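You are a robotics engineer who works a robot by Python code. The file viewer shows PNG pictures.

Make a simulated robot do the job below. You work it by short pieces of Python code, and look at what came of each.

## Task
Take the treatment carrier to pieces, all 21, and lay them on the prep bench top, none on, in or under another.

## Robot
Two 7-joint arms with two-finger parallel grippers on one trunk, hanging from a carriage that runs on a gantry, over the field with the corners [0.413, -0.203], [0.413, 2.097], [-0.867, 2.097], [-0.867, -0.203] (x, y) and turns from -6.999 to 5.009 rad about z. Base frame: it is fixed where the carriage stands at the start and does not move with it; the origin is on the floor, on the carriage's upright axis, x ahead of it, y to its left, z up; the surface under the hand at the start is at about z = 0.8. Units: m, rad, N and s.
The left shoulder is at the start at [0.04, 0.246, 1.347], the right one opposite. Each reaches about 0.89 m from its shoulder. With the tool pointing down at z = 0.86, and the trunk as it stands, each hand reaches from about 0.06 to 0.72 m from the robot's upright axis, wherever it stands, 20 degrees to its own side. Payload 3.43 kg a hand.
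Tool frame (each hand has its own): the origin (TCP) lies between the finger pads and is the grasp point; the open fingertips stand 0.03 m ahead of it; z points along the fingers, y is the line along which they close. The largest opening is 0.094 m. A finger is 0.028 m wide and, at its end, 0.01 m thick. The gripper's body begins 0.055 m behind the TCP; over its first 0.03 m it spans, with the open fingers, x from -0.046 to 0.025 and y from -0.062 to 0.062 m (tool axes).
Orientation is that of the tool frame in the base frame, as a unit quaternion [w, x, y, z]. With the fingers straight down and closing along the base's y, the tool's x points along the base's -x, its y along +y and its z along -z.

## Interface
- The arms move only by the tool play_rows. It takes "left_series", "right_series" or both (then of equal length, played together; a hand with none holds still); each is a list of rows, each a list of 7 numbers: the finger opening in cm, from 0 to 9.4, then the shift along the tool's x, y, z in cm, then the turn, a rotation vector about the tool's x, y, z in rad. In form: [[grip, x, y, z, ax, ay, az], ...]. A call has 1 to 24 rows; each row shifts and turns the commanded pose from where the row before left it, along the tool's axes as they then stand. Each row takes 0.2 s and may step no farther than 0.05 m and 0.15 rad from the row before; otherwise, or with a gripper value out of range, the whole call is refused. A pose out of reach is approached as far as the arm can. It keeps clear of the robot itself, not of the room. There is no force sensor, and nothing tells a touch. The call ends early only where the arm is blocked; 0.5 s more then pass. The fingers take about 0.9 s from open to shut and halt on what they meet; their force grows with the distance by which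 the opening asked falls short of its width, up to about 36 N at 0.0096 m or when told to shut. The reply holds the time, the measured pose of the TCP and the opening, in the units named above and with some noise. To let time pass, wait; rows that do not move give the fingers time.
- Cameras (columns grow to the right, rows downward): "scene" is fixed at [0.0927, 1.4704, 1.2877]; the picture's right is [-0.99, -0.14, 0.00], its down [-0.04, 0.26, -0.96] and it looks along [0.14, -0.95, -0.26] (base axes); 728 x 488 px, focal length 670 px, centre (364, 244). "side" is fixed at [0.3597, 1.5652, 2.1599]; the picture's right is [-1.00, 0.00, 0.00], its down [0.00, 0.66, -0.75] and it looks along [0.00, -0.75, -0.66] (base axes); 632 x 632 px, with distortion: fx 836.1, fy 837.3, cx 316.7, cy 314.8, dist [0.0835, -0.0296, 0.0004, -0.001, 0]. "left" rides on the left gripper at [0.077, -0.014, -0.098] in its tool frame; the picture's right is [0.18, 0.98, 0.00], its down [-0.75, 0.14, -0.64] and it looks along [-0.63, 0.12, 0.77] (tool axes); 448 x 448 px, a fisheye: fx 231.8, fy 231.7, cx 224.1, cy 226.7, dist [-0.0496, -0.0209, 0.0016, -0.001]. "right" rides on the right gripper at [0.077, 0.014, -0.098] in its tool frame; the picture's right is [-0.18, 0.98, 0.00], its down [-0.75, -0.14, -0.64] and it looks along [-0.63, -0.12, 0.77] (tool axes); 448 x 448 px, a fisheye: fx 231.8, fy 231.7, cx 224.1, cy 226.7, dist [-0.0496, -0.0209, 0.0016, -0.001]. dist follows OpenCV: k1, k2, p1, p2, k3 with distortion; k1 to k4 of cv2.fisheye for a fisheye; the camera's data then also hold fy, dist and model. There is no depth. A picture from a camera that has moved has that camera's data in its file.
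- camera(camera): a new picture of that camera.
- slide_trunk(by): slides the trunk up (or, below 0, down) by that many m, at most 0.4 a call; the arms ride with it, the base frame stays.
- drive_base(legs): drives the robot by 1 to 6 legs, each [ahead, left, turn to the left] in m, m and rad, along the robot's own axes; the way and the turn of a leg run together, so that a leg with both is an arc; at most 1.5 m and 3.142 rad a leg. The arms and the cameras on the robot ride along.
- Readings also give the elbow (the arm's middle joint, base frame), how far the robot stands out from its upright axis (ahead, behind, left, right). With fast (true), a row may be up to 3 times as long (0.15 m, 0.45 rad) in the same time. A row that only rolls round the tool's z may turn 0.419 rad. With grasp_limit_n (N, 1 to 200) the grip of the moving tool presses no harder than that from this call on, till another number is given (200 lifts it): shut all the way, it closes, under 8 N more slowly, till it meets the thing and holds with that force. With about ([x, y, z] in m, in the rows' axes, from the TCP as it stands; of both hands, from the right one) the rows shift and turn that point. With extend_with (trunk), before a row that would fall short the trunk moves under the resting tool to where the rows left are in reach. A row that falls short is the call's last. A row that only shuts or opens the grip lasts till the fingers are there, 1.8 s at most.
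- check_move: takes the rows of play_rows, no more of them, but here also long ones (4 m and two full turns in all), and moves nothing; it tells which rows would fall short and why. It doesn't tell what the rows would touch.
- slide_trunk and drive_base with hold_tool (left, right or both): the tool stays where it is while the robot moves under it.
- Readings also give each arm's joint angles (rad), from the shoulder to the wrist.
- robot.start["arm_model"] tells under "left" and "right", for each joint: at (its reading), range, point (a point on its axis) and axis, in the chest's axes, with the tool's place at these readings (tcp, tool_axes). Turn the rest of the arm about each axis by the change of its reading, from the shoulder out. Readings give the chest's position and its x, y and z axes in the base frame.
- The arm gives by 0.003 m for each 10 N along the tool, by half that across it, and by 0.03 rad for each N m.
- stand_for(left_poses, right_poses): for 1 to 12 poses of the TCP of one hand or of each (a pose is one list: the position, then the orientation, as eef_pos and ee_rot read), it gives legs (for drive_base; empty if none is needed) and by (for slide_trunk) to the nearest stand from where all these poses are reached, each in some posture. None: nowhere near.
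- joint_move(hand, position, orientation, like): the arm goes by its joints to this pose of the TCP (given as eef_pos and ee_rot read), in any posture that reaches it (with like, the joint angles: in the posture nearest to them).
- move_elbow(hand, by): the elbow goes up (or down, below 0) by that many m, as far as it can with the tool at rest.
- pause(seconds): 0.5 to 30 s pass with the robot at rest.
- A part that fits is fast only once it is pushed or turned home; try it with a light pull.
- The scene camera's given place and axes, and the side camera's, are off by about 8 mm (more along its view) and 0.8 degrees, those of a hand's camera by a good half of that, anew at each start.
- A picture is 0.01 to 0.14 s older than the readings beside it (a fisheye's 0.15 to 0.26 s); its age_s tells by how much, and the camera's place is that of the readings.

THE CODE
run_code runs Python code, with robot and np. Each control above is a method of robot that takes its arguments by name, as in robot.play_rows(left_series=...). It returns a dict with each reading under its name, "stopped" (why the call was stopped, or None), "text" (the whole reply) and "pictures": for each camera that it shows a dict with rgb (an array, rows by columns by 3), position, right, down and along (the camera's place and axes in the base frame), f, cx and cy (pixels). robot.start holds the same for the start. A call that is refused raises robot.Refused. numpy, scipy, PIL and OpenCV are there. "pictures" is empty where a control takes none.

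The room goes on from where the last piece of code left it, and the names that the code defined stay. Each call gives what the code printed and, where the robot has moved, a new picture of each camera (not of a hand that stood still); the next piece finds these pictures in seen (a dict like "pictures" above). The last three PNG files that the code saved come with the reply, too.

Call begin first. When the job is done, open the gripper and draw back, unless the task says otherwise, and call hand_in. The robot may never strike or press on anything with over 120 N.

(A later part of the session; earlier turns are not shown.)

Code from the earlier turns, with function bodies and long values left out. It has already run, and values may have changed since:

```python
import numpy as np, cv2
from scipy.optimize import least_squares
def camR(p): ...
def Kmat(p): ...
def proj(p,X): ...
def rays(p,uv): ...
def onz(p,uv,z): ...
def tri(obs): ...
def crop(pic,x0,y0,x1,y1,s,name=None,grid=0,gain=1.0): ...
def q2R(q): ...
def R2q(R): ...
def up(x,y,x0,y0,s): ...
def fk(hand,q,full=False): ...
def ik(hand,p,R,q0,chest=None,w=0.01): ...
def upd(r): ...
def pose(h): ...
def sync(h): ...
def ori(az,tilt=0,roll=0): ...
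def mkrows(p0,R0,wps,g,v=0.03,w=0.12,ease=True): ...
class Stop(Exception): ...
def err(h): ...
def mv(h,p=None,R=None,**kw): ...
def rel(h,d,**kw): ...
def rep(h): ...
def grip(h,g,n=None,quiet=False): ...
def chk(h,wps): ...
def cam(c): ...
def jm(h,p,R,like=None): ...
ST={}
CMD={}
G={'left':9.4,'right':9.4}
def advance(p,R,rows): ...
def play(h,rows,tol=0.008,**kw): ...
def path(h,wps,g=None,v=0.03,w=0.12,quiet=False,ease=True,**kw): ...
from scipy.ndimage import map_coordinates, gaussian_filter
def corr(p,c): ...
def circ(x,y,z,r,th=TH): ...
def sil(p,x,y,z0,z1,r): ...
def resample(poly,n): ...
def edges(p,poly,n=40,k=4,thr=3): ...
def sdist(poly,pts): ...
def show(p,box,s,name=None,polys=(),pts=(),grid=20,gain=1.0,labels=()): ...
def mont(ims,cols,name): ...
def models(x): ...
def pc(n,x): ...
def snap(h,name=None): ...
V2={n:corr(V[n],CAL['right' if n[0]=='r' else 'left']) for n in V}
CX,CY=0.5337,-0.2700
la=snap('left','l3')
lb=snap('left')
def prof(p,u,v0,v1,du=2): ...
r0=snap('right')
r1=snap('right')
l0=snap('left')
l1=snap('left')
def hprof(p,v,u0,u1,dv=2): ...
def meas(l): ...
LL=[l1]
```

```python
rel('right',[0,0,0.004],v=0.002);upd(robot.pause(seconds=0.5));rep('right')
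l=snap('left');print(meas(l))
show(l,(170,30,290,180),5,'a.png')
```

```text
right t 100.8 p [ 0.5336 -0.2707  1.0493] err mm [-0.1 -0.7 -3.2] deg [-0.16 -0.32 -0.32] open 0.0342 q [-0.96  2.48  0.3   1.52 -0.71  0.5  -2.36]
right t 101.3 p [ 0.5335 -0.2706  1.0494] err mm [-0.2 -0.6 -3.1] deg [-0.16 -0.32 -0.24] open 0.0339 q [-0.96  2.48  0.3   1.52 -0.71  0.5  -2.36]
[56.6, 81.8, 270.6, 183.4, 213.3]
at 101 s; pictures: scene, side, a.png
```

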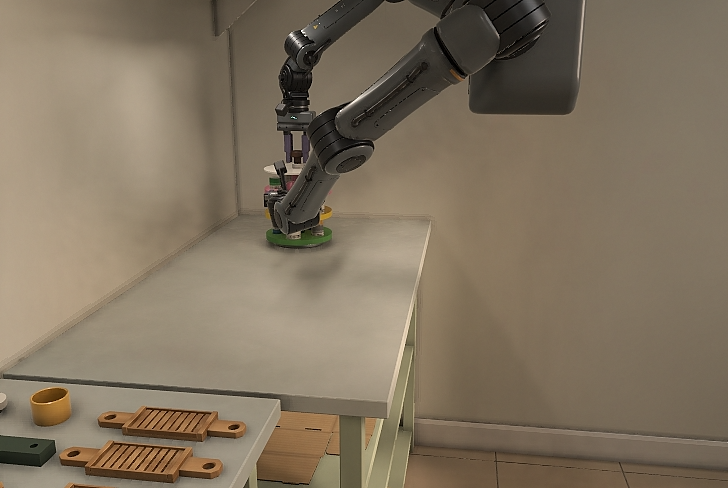

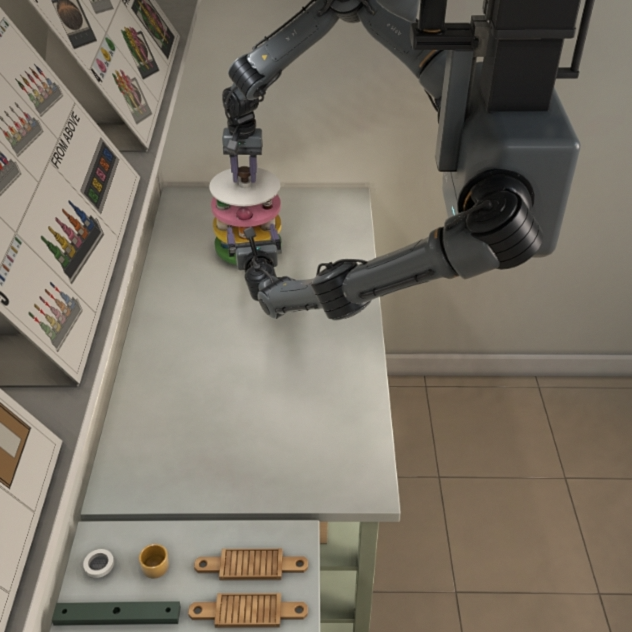

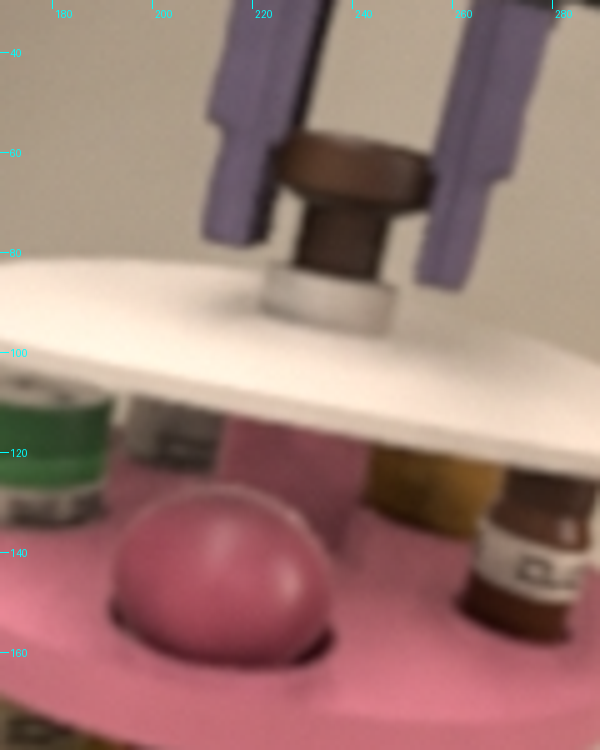

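```python
def roll(h,az0,az1,z0,z1,w=0.13):
    n=int(np.ceil(abs(az1-az0)/100))
    wps=[((CX,CY,z0+(z1-z0)*(i+1)/n),ori(az0+(az1-az0)*(i+1)/n,0)) for i in range(n)]
    return path(h,wps,w=w,ease=False)
rel('right',[0,0,-0.003],v=0.002,quiet=True)
grip('right',5.2,quiet=True)
roll('right',90,-190,1.0495,1.0495,w=0.145)
def stroke(z,dz):
    grip('right',0,n=30,quiet=True)
    roll('right',-190,95,z+0.001,z+dz+0.001,w=0.11)
    z0=pose('right')[0][2];l=snap('left');print('after turn',z0,meas(l))
    rel('right',[0,0,0.003],v=0.002,quiet=True);upd(robot.pause(seconds=0.5));rep('right')
    z1=pose('right')[0][2];l=snap('left');print('after pull',z1,meas(l))
    return z0,z1,l
z0,z1,l=stroke(1.0495,0.0014)
show(l,(170,30,290,180),5,'a.png')
```

```text
right t 111.5 p [ 0.5336 -0.2704  1.0492] err mm [-0.1 -0.4 -0.3] deg [-0.1   0.12 -0.21] open 0.0524 q [-1.11  2.33  0.66  1.44 -1.04  0.37  2.33]
right t 123.1 p [ 0.5327 -0.2699  1.0507] err mm [-1.   0.1 -1.2] deg [0.16 0.01 0.27] open 0.0343 q [-0.98  2.47  0.33  1.5  -0.75  0.51 -2.48]
after turn 1.0507 [57.0, 82.3, 271.7, 183.3, 213.3]
right t 124.2 p [ 0.5324 -0.2698  1.0508] err mm [-1.3  0.2 -4.1] deg [0.   0.   0.11] open 0.0343 q [-0.97  2.47  0.33  1.5  -0.75  0.51 -2.48]
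after pull 1.0508 [55.9, 82.0, 270.8, 183.3, 213.1]
at 124 s; pictures: scene, right, side, a.png
```

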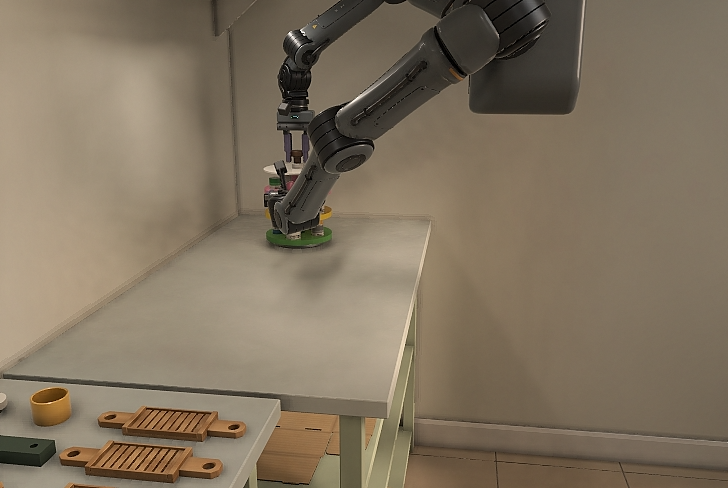

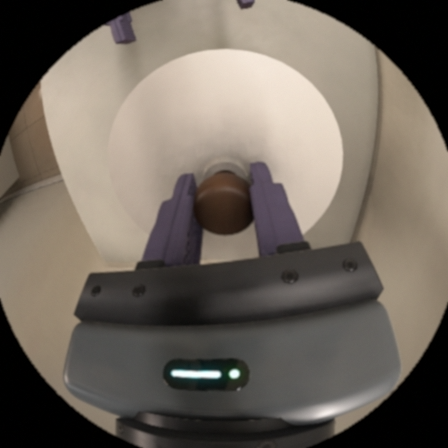

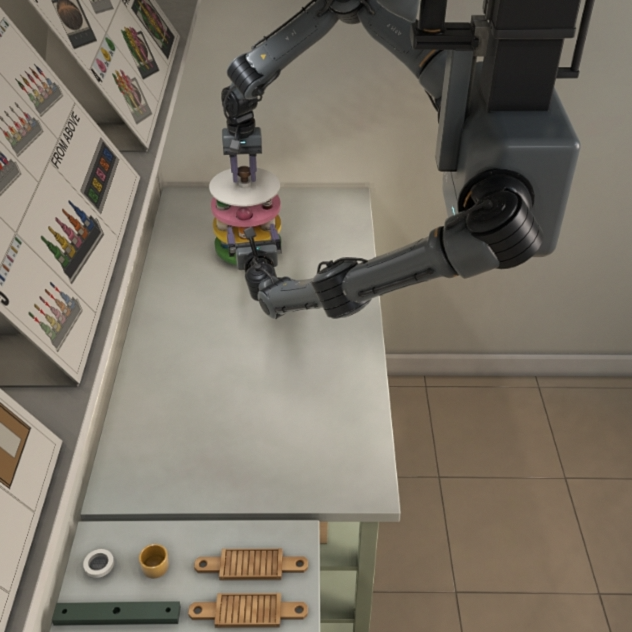

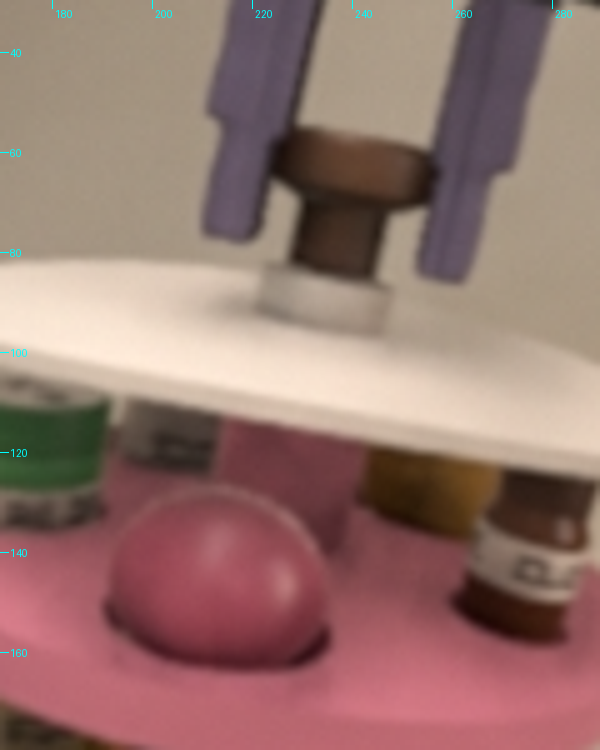

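```python
rel('right',[0,0,-0.004],v=0.002,quiet=True)
grip('right',6.0,quiet=True)
l=snap('left');print(meas(l),meas(lb))
def shift(a,b,box):
    x0,y0,x1,y1=box;A=np.asarray(a['rgb']).astype(float).mean(2);B=np.asarray(b['rgb']).astype(float).mean(2)
    yy,xx=np.mgrid[y0:y1,x0:x1]
    f=lambda s:(map_coordinates(B,[yy+s[1],xx+s[0]],order=3)*s[2]+s[3]-A[yy,xx]).ravel()
    return least_squares(f,[0,0,1,0],loss='soft_l1',f_scale=4).x[:2].round(2)
print('knob',shift(la,l,(226,52,254,76)),'collar',shift(la,l,(222,81,246,99)),'tray',shift(la,l,(150,110,290,190)))
mont([show(k,(200,40,280,110),8) for k in (la,l)],2,'a.png')
```

```text
[57.6, 76.0, 271.8, 183.3, 213.6] [57.7, 82.4, 271.8, 182.9, 212.6]
knob [ 1.81 -1.19] collar [ 1.6  -0.03] tray [1.81 0.07]
at 126 s; pictures: scene, right, side, a.png
```

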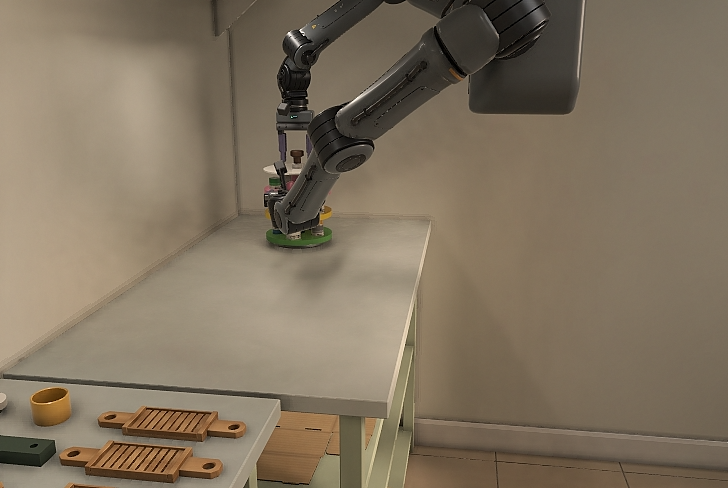

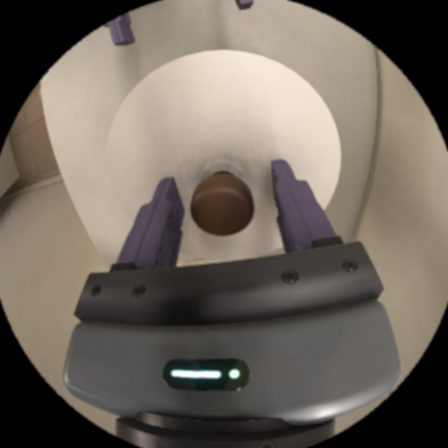

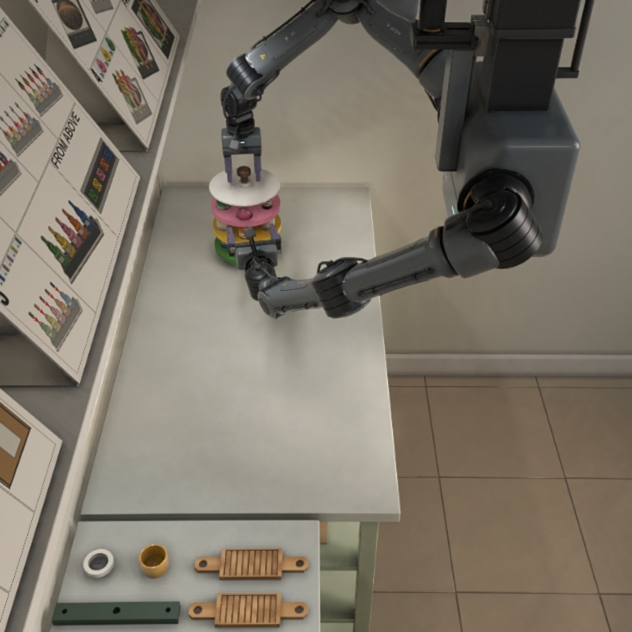

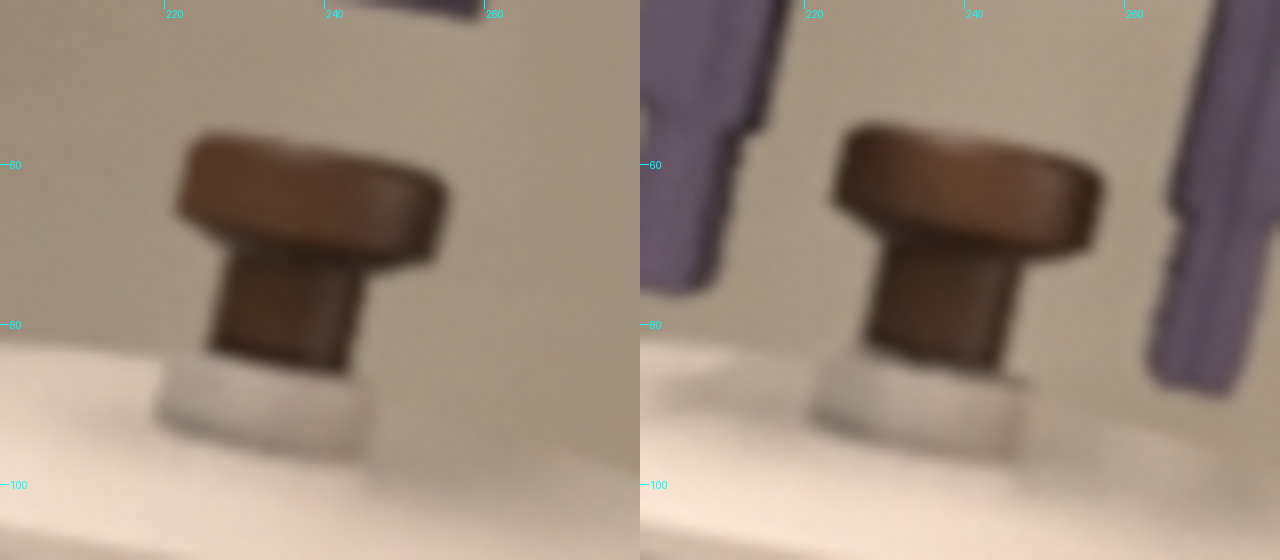

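```python
free=False
zg=1.050
for k in range(3):
    G['right']=5.2
    roll('right',95,-190,zg,zg,w=0.145)
    z0,z1,l=stroke(zg,0.0008)
    print('knob',shift(la,l,(228,50,250,76)),'collar',shift(la,l,(222,86,246,99)))
    if z1-z0>0.0018 or err('right')[0][2]>-2.0: free=True;break
    rel('right',[0,0,-0.004],v=0.002,quiet=True);grip('right',5.2,quiet=True);zg+=0.0008
print(free)
show(l,(170,30,290,180),5,'a.png')
```

```text
right t 133.9 p [ 0.5331 -0.272   1.0483] err mm [-0.6 -2.  -1.7] deg [-0.11  0.01 -0.1 ] open 0.0522 q [-1.11  2.33  0.64  1.44 -1.02  0.38  2.34]
right t 145.4 p [ 0.5342 -0.2709  1.0504] err mm [ 0.5 -0.9 -1.4] deg [-0.16 -0.01  0.11] open 0.0341 q [-0.96  2.51  0.27  1.51 -0.69  0.52 -2.44]
after turn 1.0504 [54.8, 82.1, 271.6, 182.6, 212.6]
right t 146.5 p [ 0.5339 -0.2705  1.0506] err mm [ 0.2 -0.5 -4.2] deg [-0.32 -0.18  0.11] open 0.0341 q [-0.96  2.5   0.27  1.52 -0.69  0.52 -2.44]
after pull 1.0506 [55.0, 82.2, 272.0, 183.2, 213.0]
knob [ 2.14 -2.15] collar [2.32 0.11]
right t 155.9 p [ 0.5328 -0.2716  1.0492] err mm [-0.9 -1.6 -1.6] deg [-0.11  0.01 -0.33] open 0.0523 q [-1.1   2.33  0.65  1.45 -1.04  0.38  2.34]
right t 167.9 p [ 0.5333 -0.2708  1.0504] err mm [-0.4 -0.8 -2.2] deg [0.16 0.01 0.27] open 0.0341 q [-0.98  2.47  0.33  1.5  -0.75  0.51 -2.48]
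after turn 1.0504 [55.1, 82.2, 271.4, 183.4, 213.3]
right t 168.9 p [ 0.5332 -0.2709  1.0505] err mm [-0.5 -0.9 -5.1] deg [0.16 0.01 0.27] open 0.0341 q [-0.97  2.47  0.32  1.5  -0.75  0.51 -2.48]
after pull 1.0505 [55.5, 82.1, 270.7, 183.3, 213.3]
knob [ 2.18 -2.98] collar [ 2.82 -0.04]
right t 178.3 p [ 0.5333 -0.2717  1.0505] err mm [-0.4 -1.7 -1.1] deg [-0.22  0.13 -0.21] open 0.0524 q [-1.09  2.34  0.63  1.45 -1.03  0.39  2.34]
right t 189.8 p [ 0.5334 -0.2713  1.0511] err mm [-0.3 -1.3 -2.3] deg [-0.16 -0.01  0.11] open 0.0342 q [-0.96  2.5   0.28  1.51 -0.7   0.52 -2.45]
after turn 1.0511 [53.6, 82.3, 271.8, 183.3, 213.4]
right t 191.0 p [ 0.5332 -0.2711  1.0511] err mm [-0.5 -1.1 -5.3] deg [-0.24 -0.09  0.11] open 0.0342 q [-0.96  2.5   0.28  1.52 -0.7   0.52 -2.45]
after pull 1.0511 [53.6, 82.3, 271.8, 183.3, 213.5]
knob [ 2.71 -3.61] collar [2.43 0.21]
False
at 192 s; pictures: scene, right, side, a.png
```

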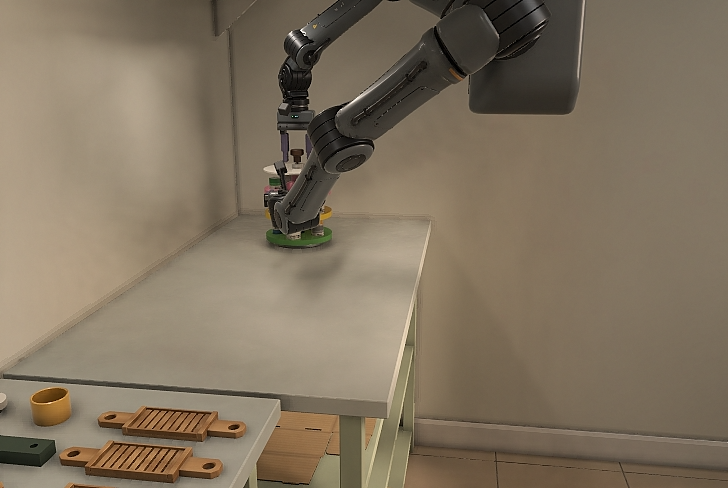

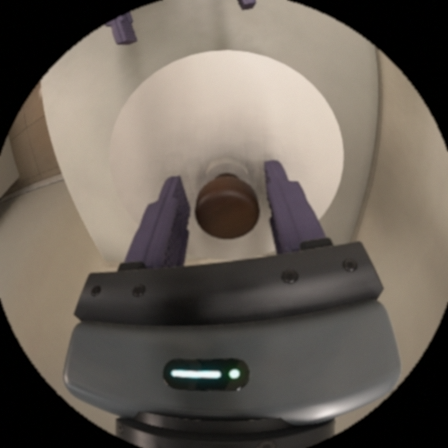

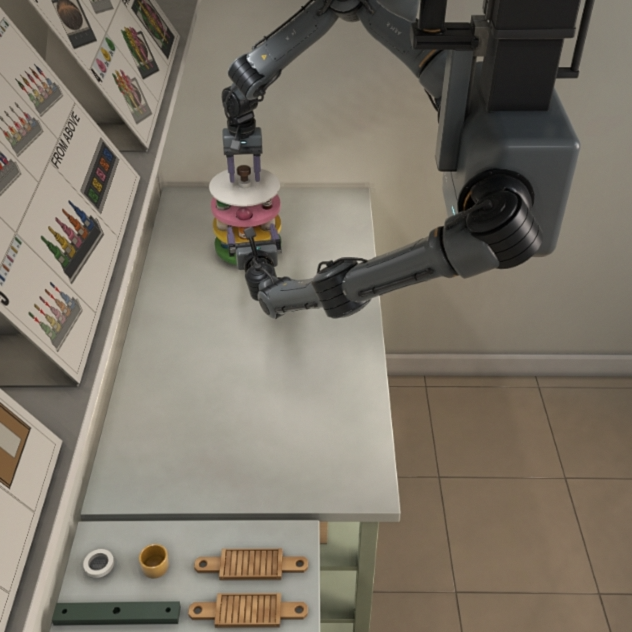

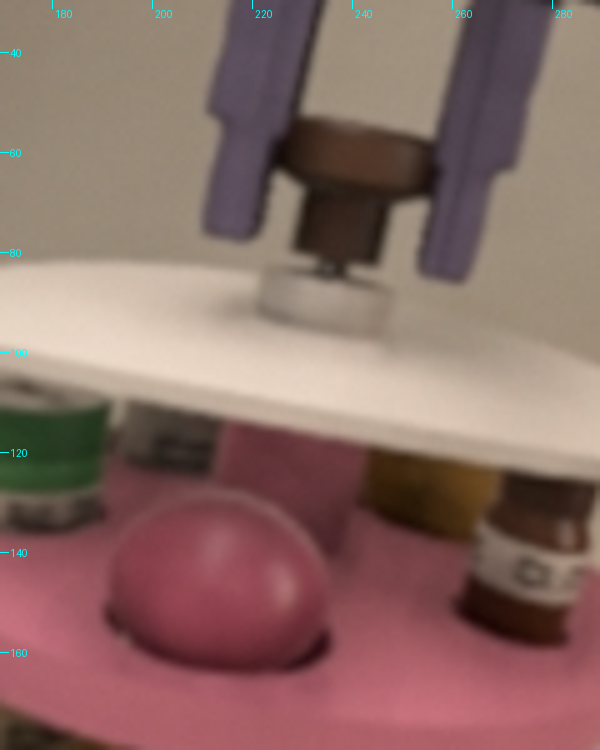

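```python
def stroke():
    grip('right',0,n=30,quiet=True)
    z=pose('right')[0][2]
    roll('right',-190,95,z+0.0003,z+0.0012,w=0.12)
    z0=pose('right')[0][2]
    mv('right',(CX,CY,z0+0.0033),None,v=0.002,quiet=True);upd(robot.pause(seconds=0.5));rep('right')
    z1=pose('right')[0][2];l=snap('left')
    return z0,z1,l
zg=1.052
for k in range(4):
    G['right']=5.2
    roll('right',95,-190,zg,zg,w=0.145)
    z0,z1,l=stroke()
    print(z0,z1,'knob top',prof(l,230,40,60,1))
    if z1-z0>0.0015: free=True;break
    mv('right',(CX,CY,z0),None,v=0.002,quiet=True);grip('right',5.2,quiet=True);zg+=0.0008
print(free)
show(l,(170,30,290,180),5,'a.png')
```

```text
right t 200.4 p [ 0.5331 -0.2719  1.051 ] err mm [-0.6 -1.9 -1. ] deg [ 0.    0.   -0.33] open 0.0522 q [-1.1   2.33  0.65  1.45 -1.04  0.38  2.33]
right t 210.9 p [ 0.5339 -0.2702  1.051 ] err mm [ 0.2 -0.2 -1.5] deg [-0.01  0.16  0.11] open 0.0341 q [-0.96  2.49  0.3   1.51 -0.73  0.52 -2.47]
right t 211.9 p [ 0.5338 -0.27    1.0528] err mm [ 0.1  0.  -1.5] deg [-0.01  0.16 -0.06] open 0.0341 q [-0.96  2.49  0.3   1.51 -0.73  0.52 -2.46]
1.051 1.0528 knob top 51.9
True
at 212 s; pictures: scene, right, side, a.png
```

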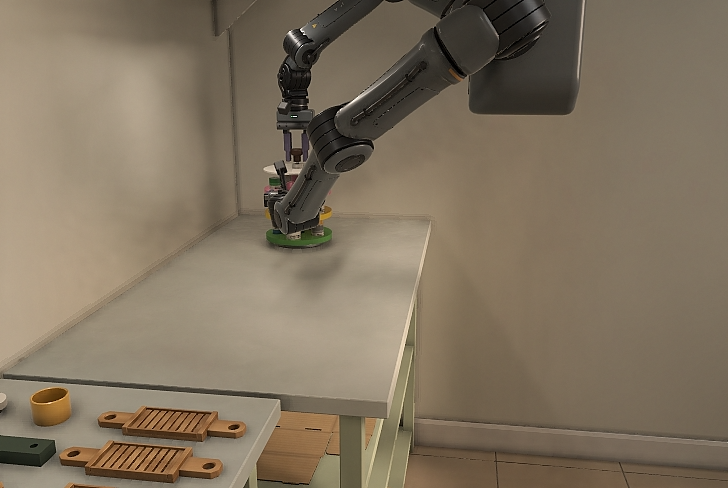

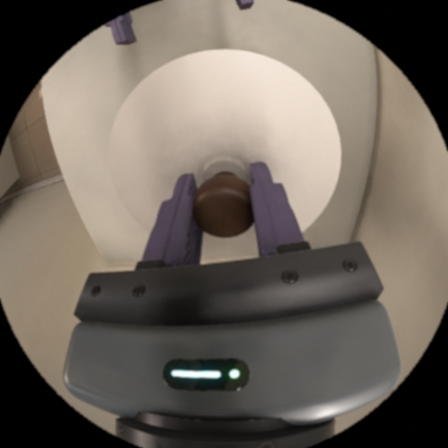

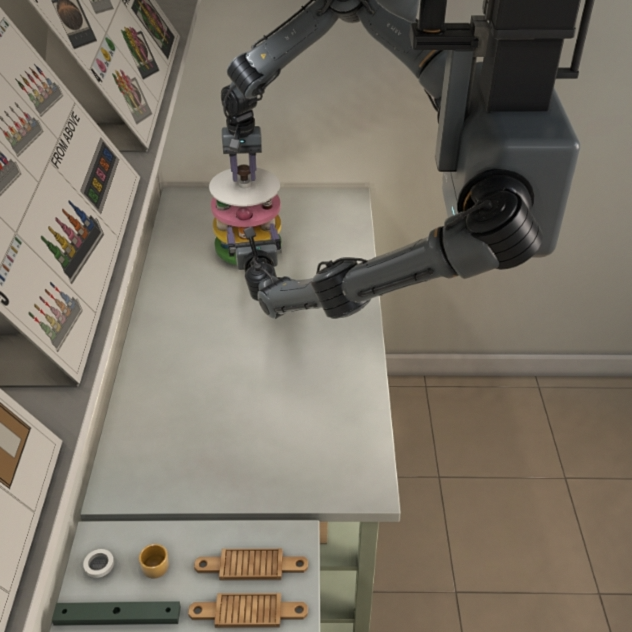

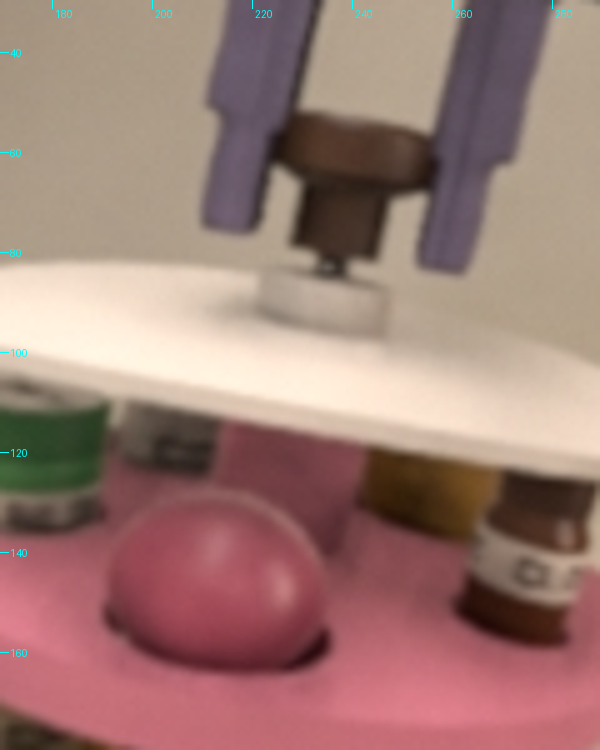

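```python
rel('right',[0,0,0.003],v=0.002);upd(robot.pause(seconds=0.5));rep('right')
l=snap('left');print(prof(l,230,40,60,1),meas(l))
show(l,(170,30,290,180),5,'a.png')
```

```text
right t 212.6 p [ 0.5341 -0.2695  1.0562] err mm [ 0.4  0.5 -1.1] deg [-0.01  0.16 -0.06] open 0.0341 q [-0.95  2.49  0.3   1.51 -0.73  0.52 -2.46]
right t 213.1 p [ 0.5341 -0.2695  1.0562] err mm [ 0.4  0.5 -1.1] deg [-0.01  0.16 -0.06] open 0.0341 q [-0.95  2.49  0.3   1.51 -0.73  0.52 -2.46]
49.6 [50.0, 82.4, 271.9, 183.2, 213.4]
at 213 s; pictures: scene, side, a.png
```

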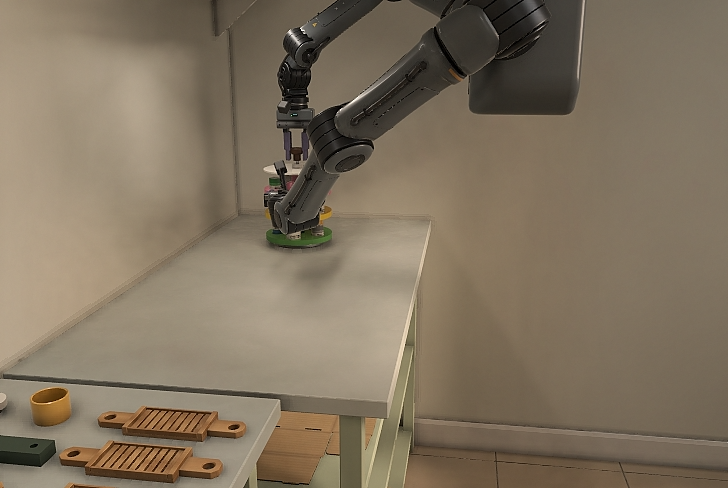

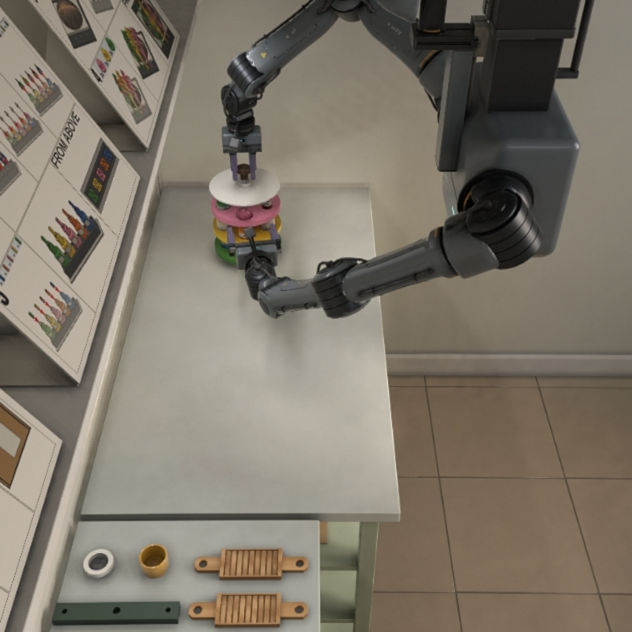

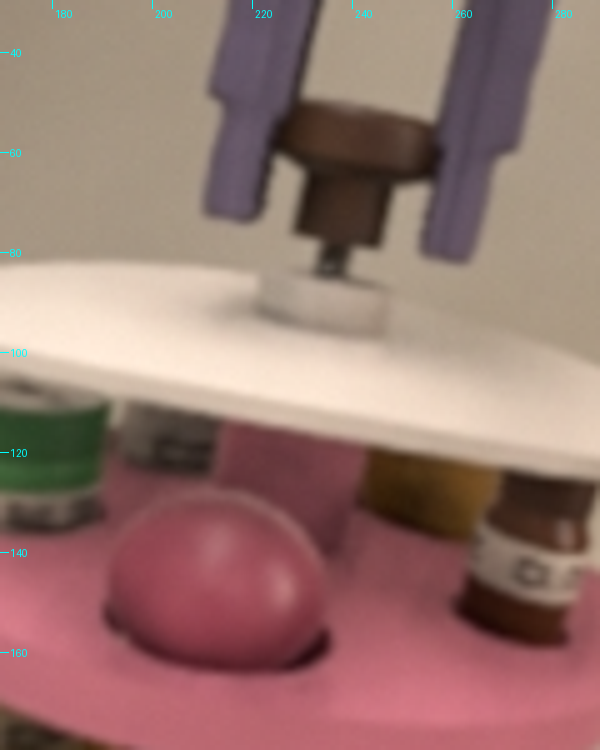

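```python
rel('right',[0,0,0.012],v=0.003);l1=snap('left')
rel('right',[0,0,0.018],v=0.004);l2=snap('left','l4')
mont([show(k,(190,0,290,130),6) for k in (l1,l2)],2,'a.png')
```

```text
right t 214.6 p [ 0.5342 -0.2705  1.0677] err mm [ 0.5 -0.5 -1.6] deg [-0.01  0.16  0.11] open 0.0341 q [-0.93  2.49  0.29  1.52 -0.74  0.54 -2.46]
right t 216.5 p [ 0.5337 -0.2702  1.087 ] err mm [ 0.  -0.2 -0.3] deg [0.   0.   0.11] open 0.0341 q [-0.88  2.5   0.28  1.53 -0.76  0.56 -2.47]
at 216 s; pictures: scene, right, side, a.png
```

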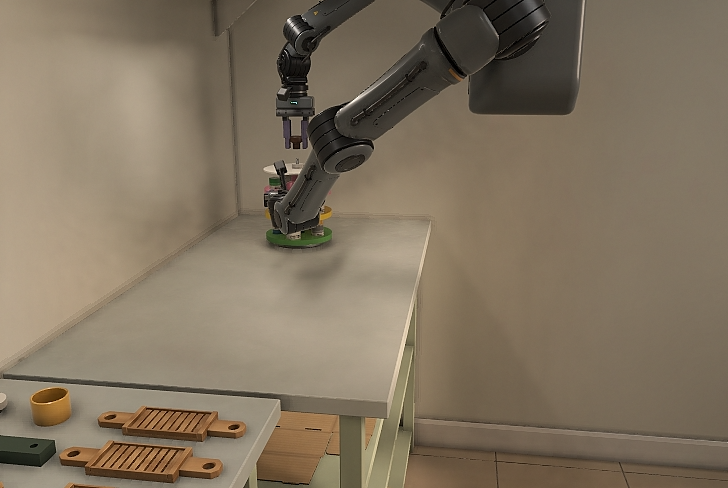

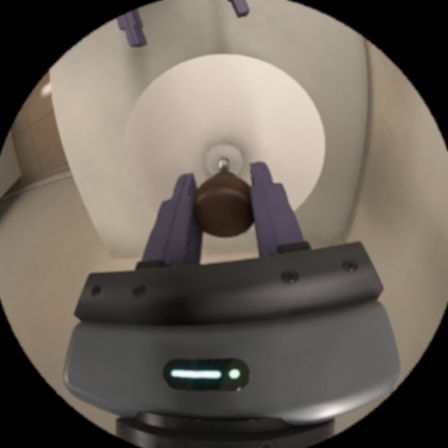

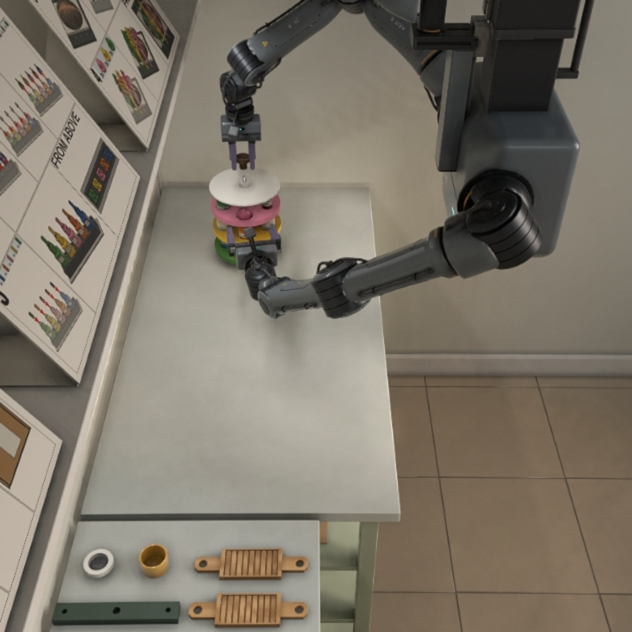

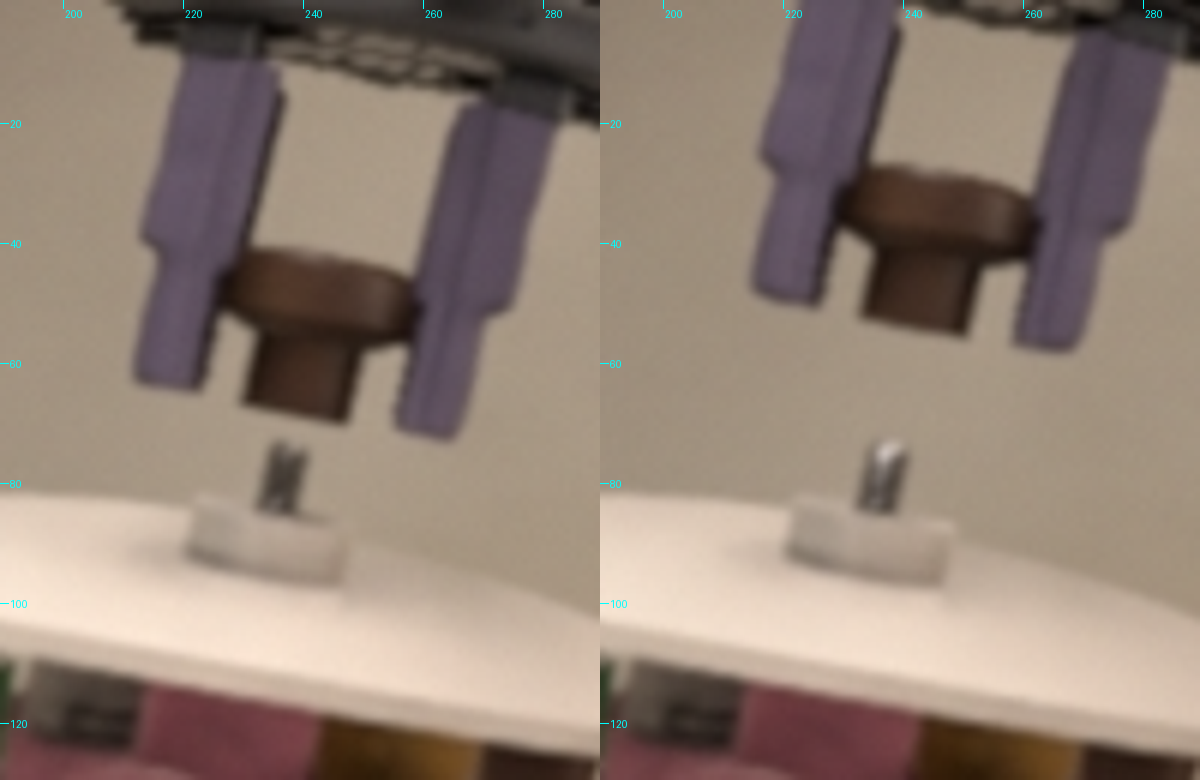

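```python
def zat(p,uv,r=0.0,c=None,side=-1):
    """height where the pixel's ray meets the vertical cylinder of radius r round c (near side -1, far +1)"""
    c=np.array((CX,CY) if c is None else c);d=rays(p,uv)[0];o=np.asarray(p['position']);h=d[:2];a=h@h;b=(o[:2]-c)@h
    t=-b/a;perp=np.linalg.norm(o[:2]+t*h-c)
    if r>perp: t+=side*np.sqrt((r*r-perp*perp)/a)
    return round(float(o[2]+t*d[2]),4),round(float(perp),4)
p=V2['l4'];f=lambda x,y:(190+(x-600)/6-.5,y/6-.5)
print('tcp z',pose('right')[0][2],'stem bottom',zat(p,f(915,328),.009),'knob top',zat(p,f(935,170),.017),'tips',zat(p,f(790,302)),zat(p,f(1045,350)),'rod top',zat(p,f(888,440)),'collar top',zat(p,f(870,512),.0135),'collar bot',zat(p,f(862,578),.0135),'collar r',zat(p,f(787,530)),zat(p,f(951,555)),'rod r',zat(p,f(862,480)),zat(p,f(903,487)))
p=V2['r3'];f=lambda x,y:(110+x/4-.5,y/4-.5)
print('r3 pink top/bot',zat(p,f(470,478),.09),zat(p,f(478,540),.09),'yellow',zat(p,f(480,760),.09),zat(p,f(485,818),.09),'hub edges',zat(p,f(378,250)),zat(p,f(513,300)),'hub bot',zat(p,f(470,397),.018),'hub top',zat(p,f(440,224),.018))
p=V2['r2'];print('r2 pink',zat(p,f(490,700),.09),zat(p,f(495,753),.09))
pol=lambda p:[proj(p,circ(CX,CY,z,.09)) for z in (0.815,0.829,0.876,0.890,0.937,0.951)]
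mont([show(V2[n],(130,60,330,290),3.5,polys=pol(V2[n]),gain=1.2) for n in('r3','l4')],2,'a.png')
```

```text
tcp z 1.087 stem bottom (1.0542, 0.0002) knob top (1.0869, 0.0027) tips (1.0558, 0.022) (1.0558, 0.0231) rod top (1.0308, 0.0) collar top (1.0172, 0.0004) collar bot (1.0046, 0.0007) collar r (1.0095, 0.0143) (1.0107, 0.0154) rod r (1.0219, 0.003) (1.022, 0.0044)
r3 pink top/bot (0.9504, 0.0052) (0.9385, 0.0063) yellow (0.8918, 0.0182) (0.877, 0.0204) hub edges (0.9959, 0.0158) (0.975, 0.0147) hub bot (0.9522, 0.001) hub top (0.9997, 0.0007)
r2 pink (0.9527, 0.0108) (0.939, 0.0125)
at 216 s; pictures: a.png
```

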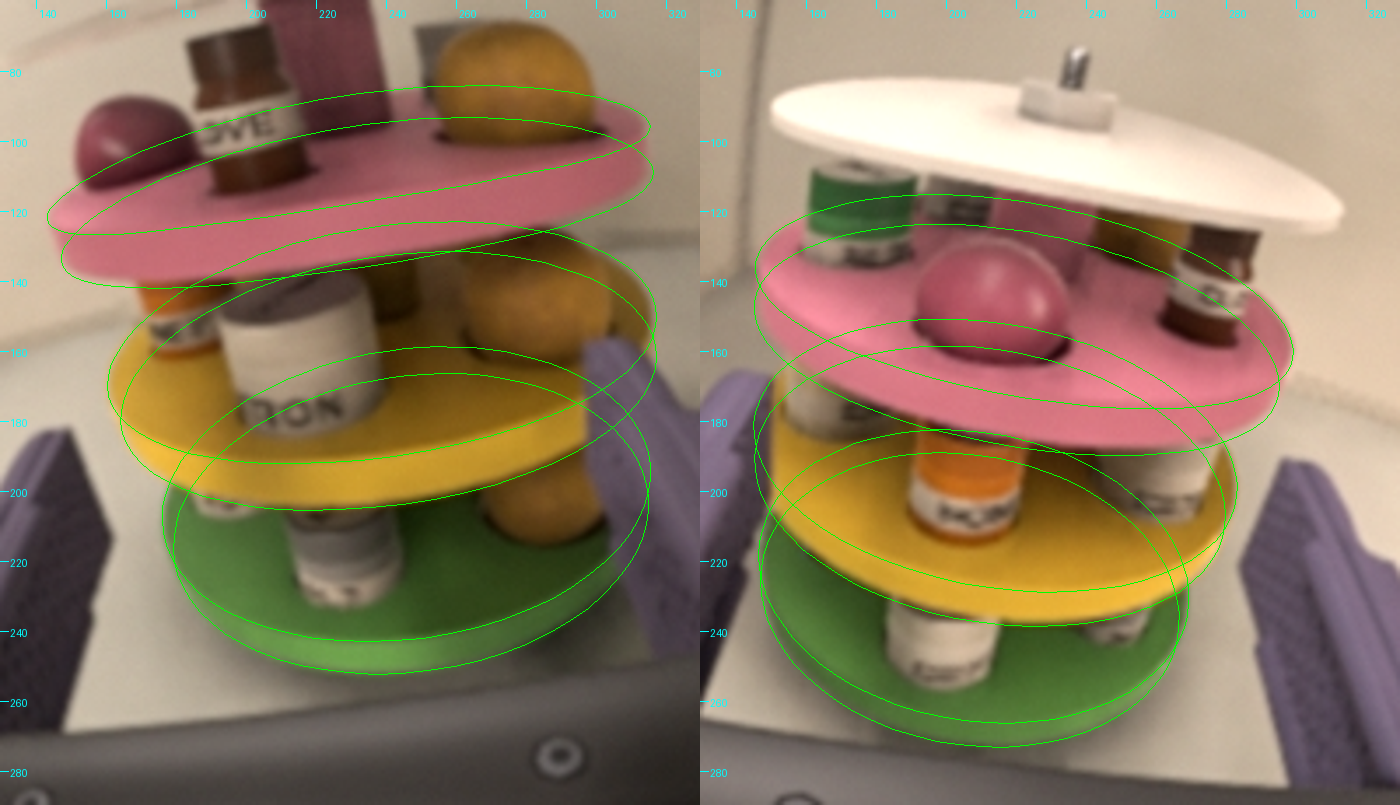

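```python
path('left',[((0.50,0.05,1.0),ori(-85,80)),((0.48,0.22,0.97),ori(-110,65))])
print(ST['left_elbow'])
w=[((CX,CY,1.11),ori(60,0)),((0.30,-0.30,1.10),ori(0,0)),((0.27,-0.36,0.87),ori(0,0)),((0.27,-0.36,0.835),ori(0,0))]
print(chk('right',w))
q=np.array(ST['right_joint angles'])
for p,R in w:
    q,e1,e2=ik('right',p,R,q);print(q,e1,e2,fk('right',q,True)[2][3]+ST['chest position'])
for x in (0.28,0.37,0.46):
  for y in (-0.1,0.08,0.26,0.35):
    print(x,y,chk('right',[((0.40,-0.1,1.08),ori(10,0)),((x,y,0.95),ori(0,0)),((x,y,0.84),ori(0,0))])[:200])
```

```text
left t 220.7 p [0.4806 0.2179 0.9687] err mm [ 0.6 -2.1 -1.3] deg [-0.01 -0.03 -0.07] open 0.0941 q [ 1.44  0.53 -2.25  1.37  0.05  0.91 -2.15]
[0.3407, 0.5639, 1.2917]
every row is in reach
[-0.8715  2.4368  0.3904  1.5181 -0.9134  0.5452 -1.9379] 5.719337276499863e-06 5.956304191939422e-05 [ 0.2631 -0.2877  1.4985]
[-0.0755  2.2624 -0.4008  2.268  -0.7757  0.2533 -0.8917] 3.274121113954441e-05 0.00024959516935853845 [ 0.0853 -0.346   1.5535]
[-0.1769  1.5508 -0.5446  1.8216 -0.8686 -0.184  -1.3884] 3.152849011686893e-05 0.00015263331710811486 [ 0.0633 -0.4157  1.3222]
[-0.1459  1.432  -0.5632  1.7252 -0.8827 -0.2368 -1.4757] 5.656275670081994e-06 2.740932254815892e-05 [ 0.0579 -0.4106  1.283 ]
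0.28 -0.1 right hand would fall short: row 4 (row 4: joint 1, 2 at its end (1 is at the shoulder); short by 0.09 m and 0.0 rad; another posture of the arm reaches the last pose; with extend_with the robot looks
0.28 0.08 right hand would fall short: row 3, 4 (row 3: joint 1, 2 at its end (1 is at the shoulder); short by 0.128 m and 0.087 rad; another posture of the arm reaches the last pose; with extend_with the robot
0.28 0.26 right hand would fall short: row 3, 4, 5 (row 3: joint 1, 2 at its end (1 is at the shoulder); short by 0.086 m and 0.035 rad; another posture of the arm reaches the last pose; with extend_with the ro
0.28 0.35 right hand would fall short: row 3, 4, 5 (row 3: joint 1, 2 at its end (1 is at the shoulder); short by 0.128 m and 0.052 rad; another posture of the arm reaches the last pose; with extend_with the ro
0.37 -0.1 right hand would fall short: row 4 (row 4: joint 1, 2 at its end (1 is at the shoulder); short by 0.095 m and 0.0 rad; another posture of the arm reaches the last pose; with extend_with the robot look
0.37 0.08 right hand would fall short: row 3, 4 (row 3: joint 1, 2 at its end (1 is at the shoulder); short by 0.12 m and 0.087 rad; another posture of the arm reaches the last pose; with extend_with the robot 
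0.37 0.26 right hand would fall short: row 3, 4, 5 (row 3: joint 1, 2 at its end (1 is at the shoulder); short by 0.087 m and 0.035 rad; another posture of the arm reaches the last pose; with extend_with the ro
0.37 0.35 right hand would fall short: row 3, 4, 5 (row 3: joint 1, 2 at its end (1 is at the shoulder); short by 0.129 m and 0.052 rad; another posture of the arm reaches the last pose; with extend_with the ro
0.46 -0.1 right hand would fall short: row 3, 4 (row 3: joint 1, 2 at its end (1 is at the shoulder); short by 0.02 m and 0.017 rad; another posture of the arm reaches the last pose; with extend_with the robot 
0.46 0.08 right hand would fall short: row 3, 4 (row 3: joint 1, 2 at its end (1 is at the shoulder); short by 0.135 m and 0.105 rad; another posture of the arm reaches the last pose; with extend_with the robot
0.46 0.26 right hand would fall short: row 3, 4, 5 (row 3: joint 1, 2 at its end (1 is at the shoulder); short by 0.095 m and 0.035 rad; the last pose is in reach with the trunk moved by -0.1 m; with extend_wit
0.46 0.35 right hand would fall short: row 3, 4, 5 (row 3: joint 1, 2 at its end (1 is at the shoulder); short by 0.136 m and 0.052 rad; no clear posture reaches the last pose from here; it does with the tool t
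at 221 s; pictures: scene, left, side
```

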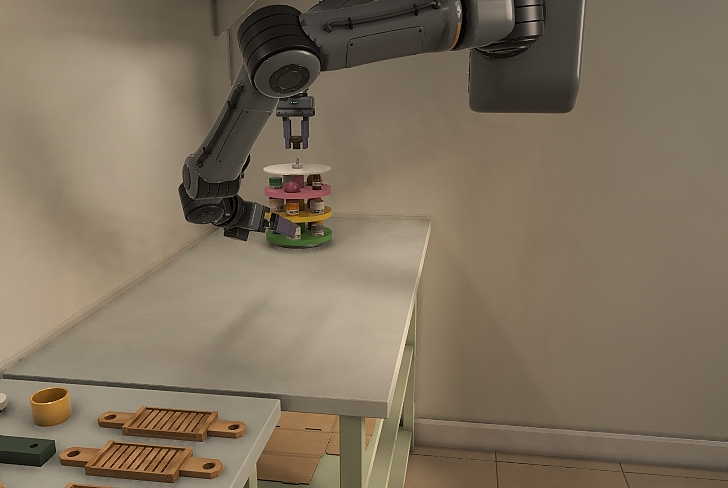

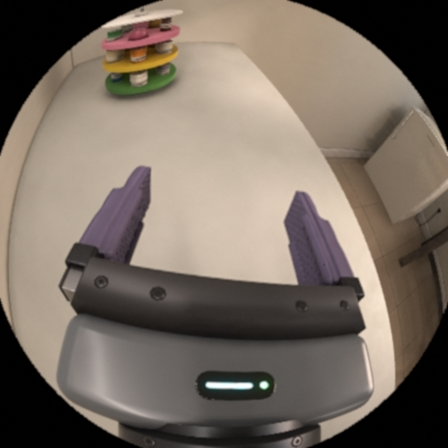

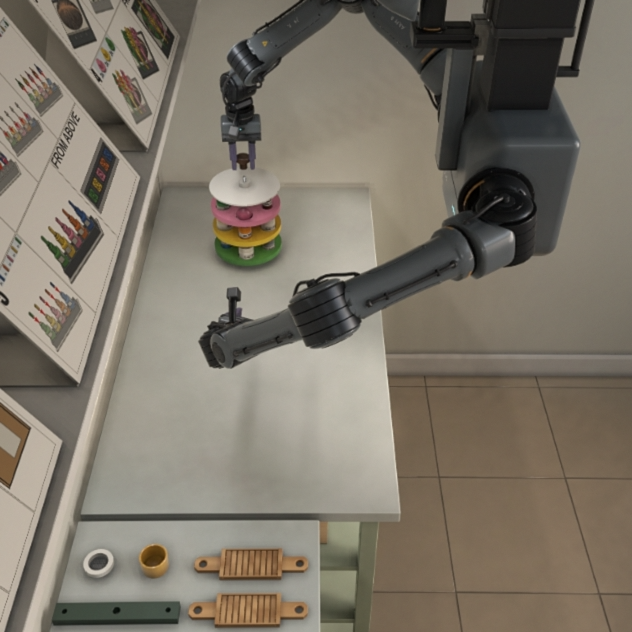

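```python
w=[((CX,CY,1.11),ori(60,0)),((0.30,-0.30,1.10),ori(0,0)),((0.27,-0.30,0.86),ori(0,0))]
print(chk('right',w+[((0.27,-0.30,0.828),ori(0,0))]))
path('right',w)
def touch(h,zend,step=0.0015,thr=1.8,verbose=True):
    base=None;log=[]
    while CMD[h][0][2]>zend+1e-5:
        rel(h,[0,0,-min(step,CMD[h][0][2]-zend)],v=0.002,quiet=True);e=err(h)[0][2]
        log.append((round(CMD[h][0][2],4),ST[h+'_eef_pos'][2],float(e)))
        if len(log)>=2:
            base=np.median([l[2] for l in log[:max(1,min(3,len(log)-1))]])
            if e-base>thr: break
    if verbose: print([tuple(float(x) for x in l) for l in log])
    return log
mv('right',(0.27,-0.30,0.842),None,v=0.008)
touch('right',0.828)
l=snap('left');r=snap('right')
uv=proj(l,pose('right')[0]-[0,0,.02])[0];show(l,(uv[0]-40,uv[1]-40,uv[0]+40,uv[1]+40),8,'a.png')
```

```text
every row is in reach
right t 227.7 p [ 0.2693 -0.3005  0.8585] err mm [-0.7 -0.5 -1.5] deg [-0.23  0.    0.  ] open 0.0341 q [-0.09  1.44 -0.58  1.92 -0.98 -0.34 -1.29]
right t 229.0 p [ 0.2707 -0.3005  0.8416] err mm [ 0.7 -0.5 -0.4] deg [-0.23  0.    0.  ] open 0.0341 q [-0.08  1.39 -0.59  1.87 -0.97 -0.37 -1.34]
[(0.8405, 0.8386, -1.9), (0.839, 0.837, -2.0), (0.8375, 0.8355, -2.0), (0.836, 0.8341, -1.9), (0.8345, 0.8329, -1.6), (0.833, 0.8314, -1.6), (0.8315, 0.8314, -0.1)]
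at 233 s; pictures: scene, right, side, a.png
```

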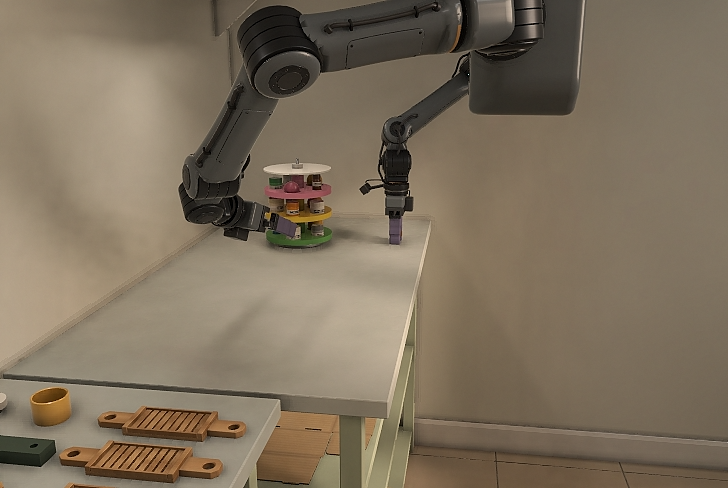

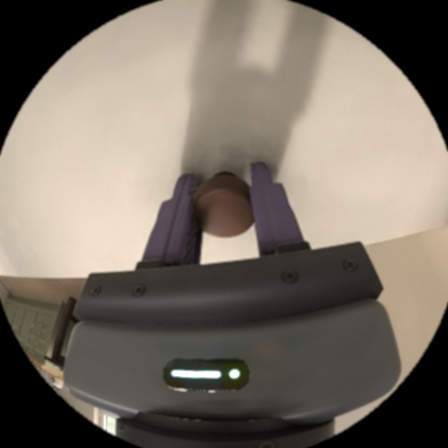

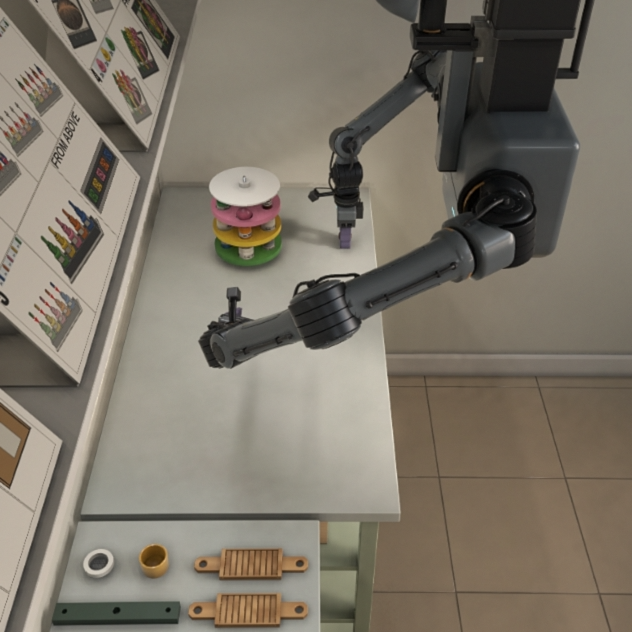

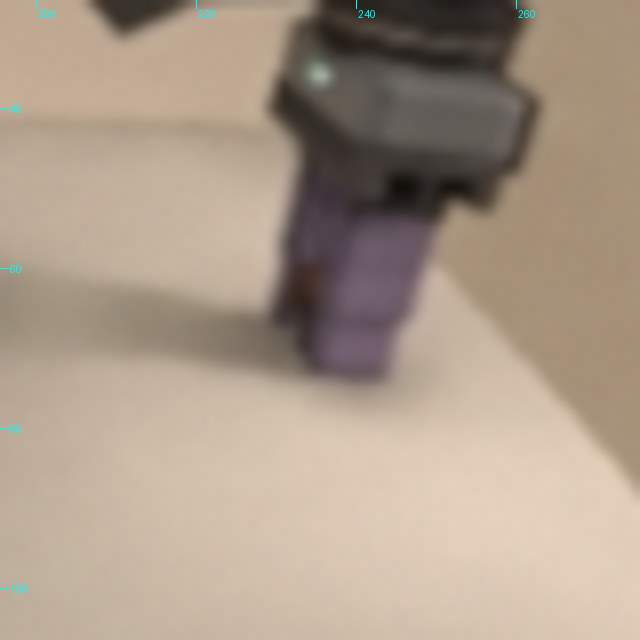

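```python
grip('right',5.6)
rel('right',[0,0,0.06],v=0.015);r=snap('right')
path('right',[((0.30,-0.30,1.10),ori(0,0)),((CX,CY,1.09),ori(0,0))])
r2=snap('right','lid0')
show(r,(150,90,300,240),4,'a.png');show(r2,(120,30,340,250),4,'b.png',polys=[proj(r2,circ(CX,CY,1.004,.09)),proj(r2,circ(CX,CY,1.016,.015))])
```

```text
right t 233.5 p [ 0.2715 -0.3009  0.8289] err mm [ 1.5 -0.9 -2.6] deg [0.   0.11 0.  ] open 0.0563 q [-0.07  1.35 -0.6   1.84 -0.96 -0.38 -1.37]
right t 235.0 p [ 0.2702 -0.3016  0.8893] err mm [ 0.2 -1.6 -2.2] deg [-0.11  0.11  0.  ] open 0.0561 q [-0.08  1.53 -0.56  2.   -0.99 -0.29 -1.23]
right t 239.5 p [ 0.5325 -0.2716  1.0903] err mm [-1.2 -1.6  0.3] deg [-0.11  0.23  0.  ] open 0.0561 q [-0.91  2.42  0.42  1.51 -0.92  0.52 -0.9 ]
at 239 s; pictures: scene, right, side, a.png, b.png
```

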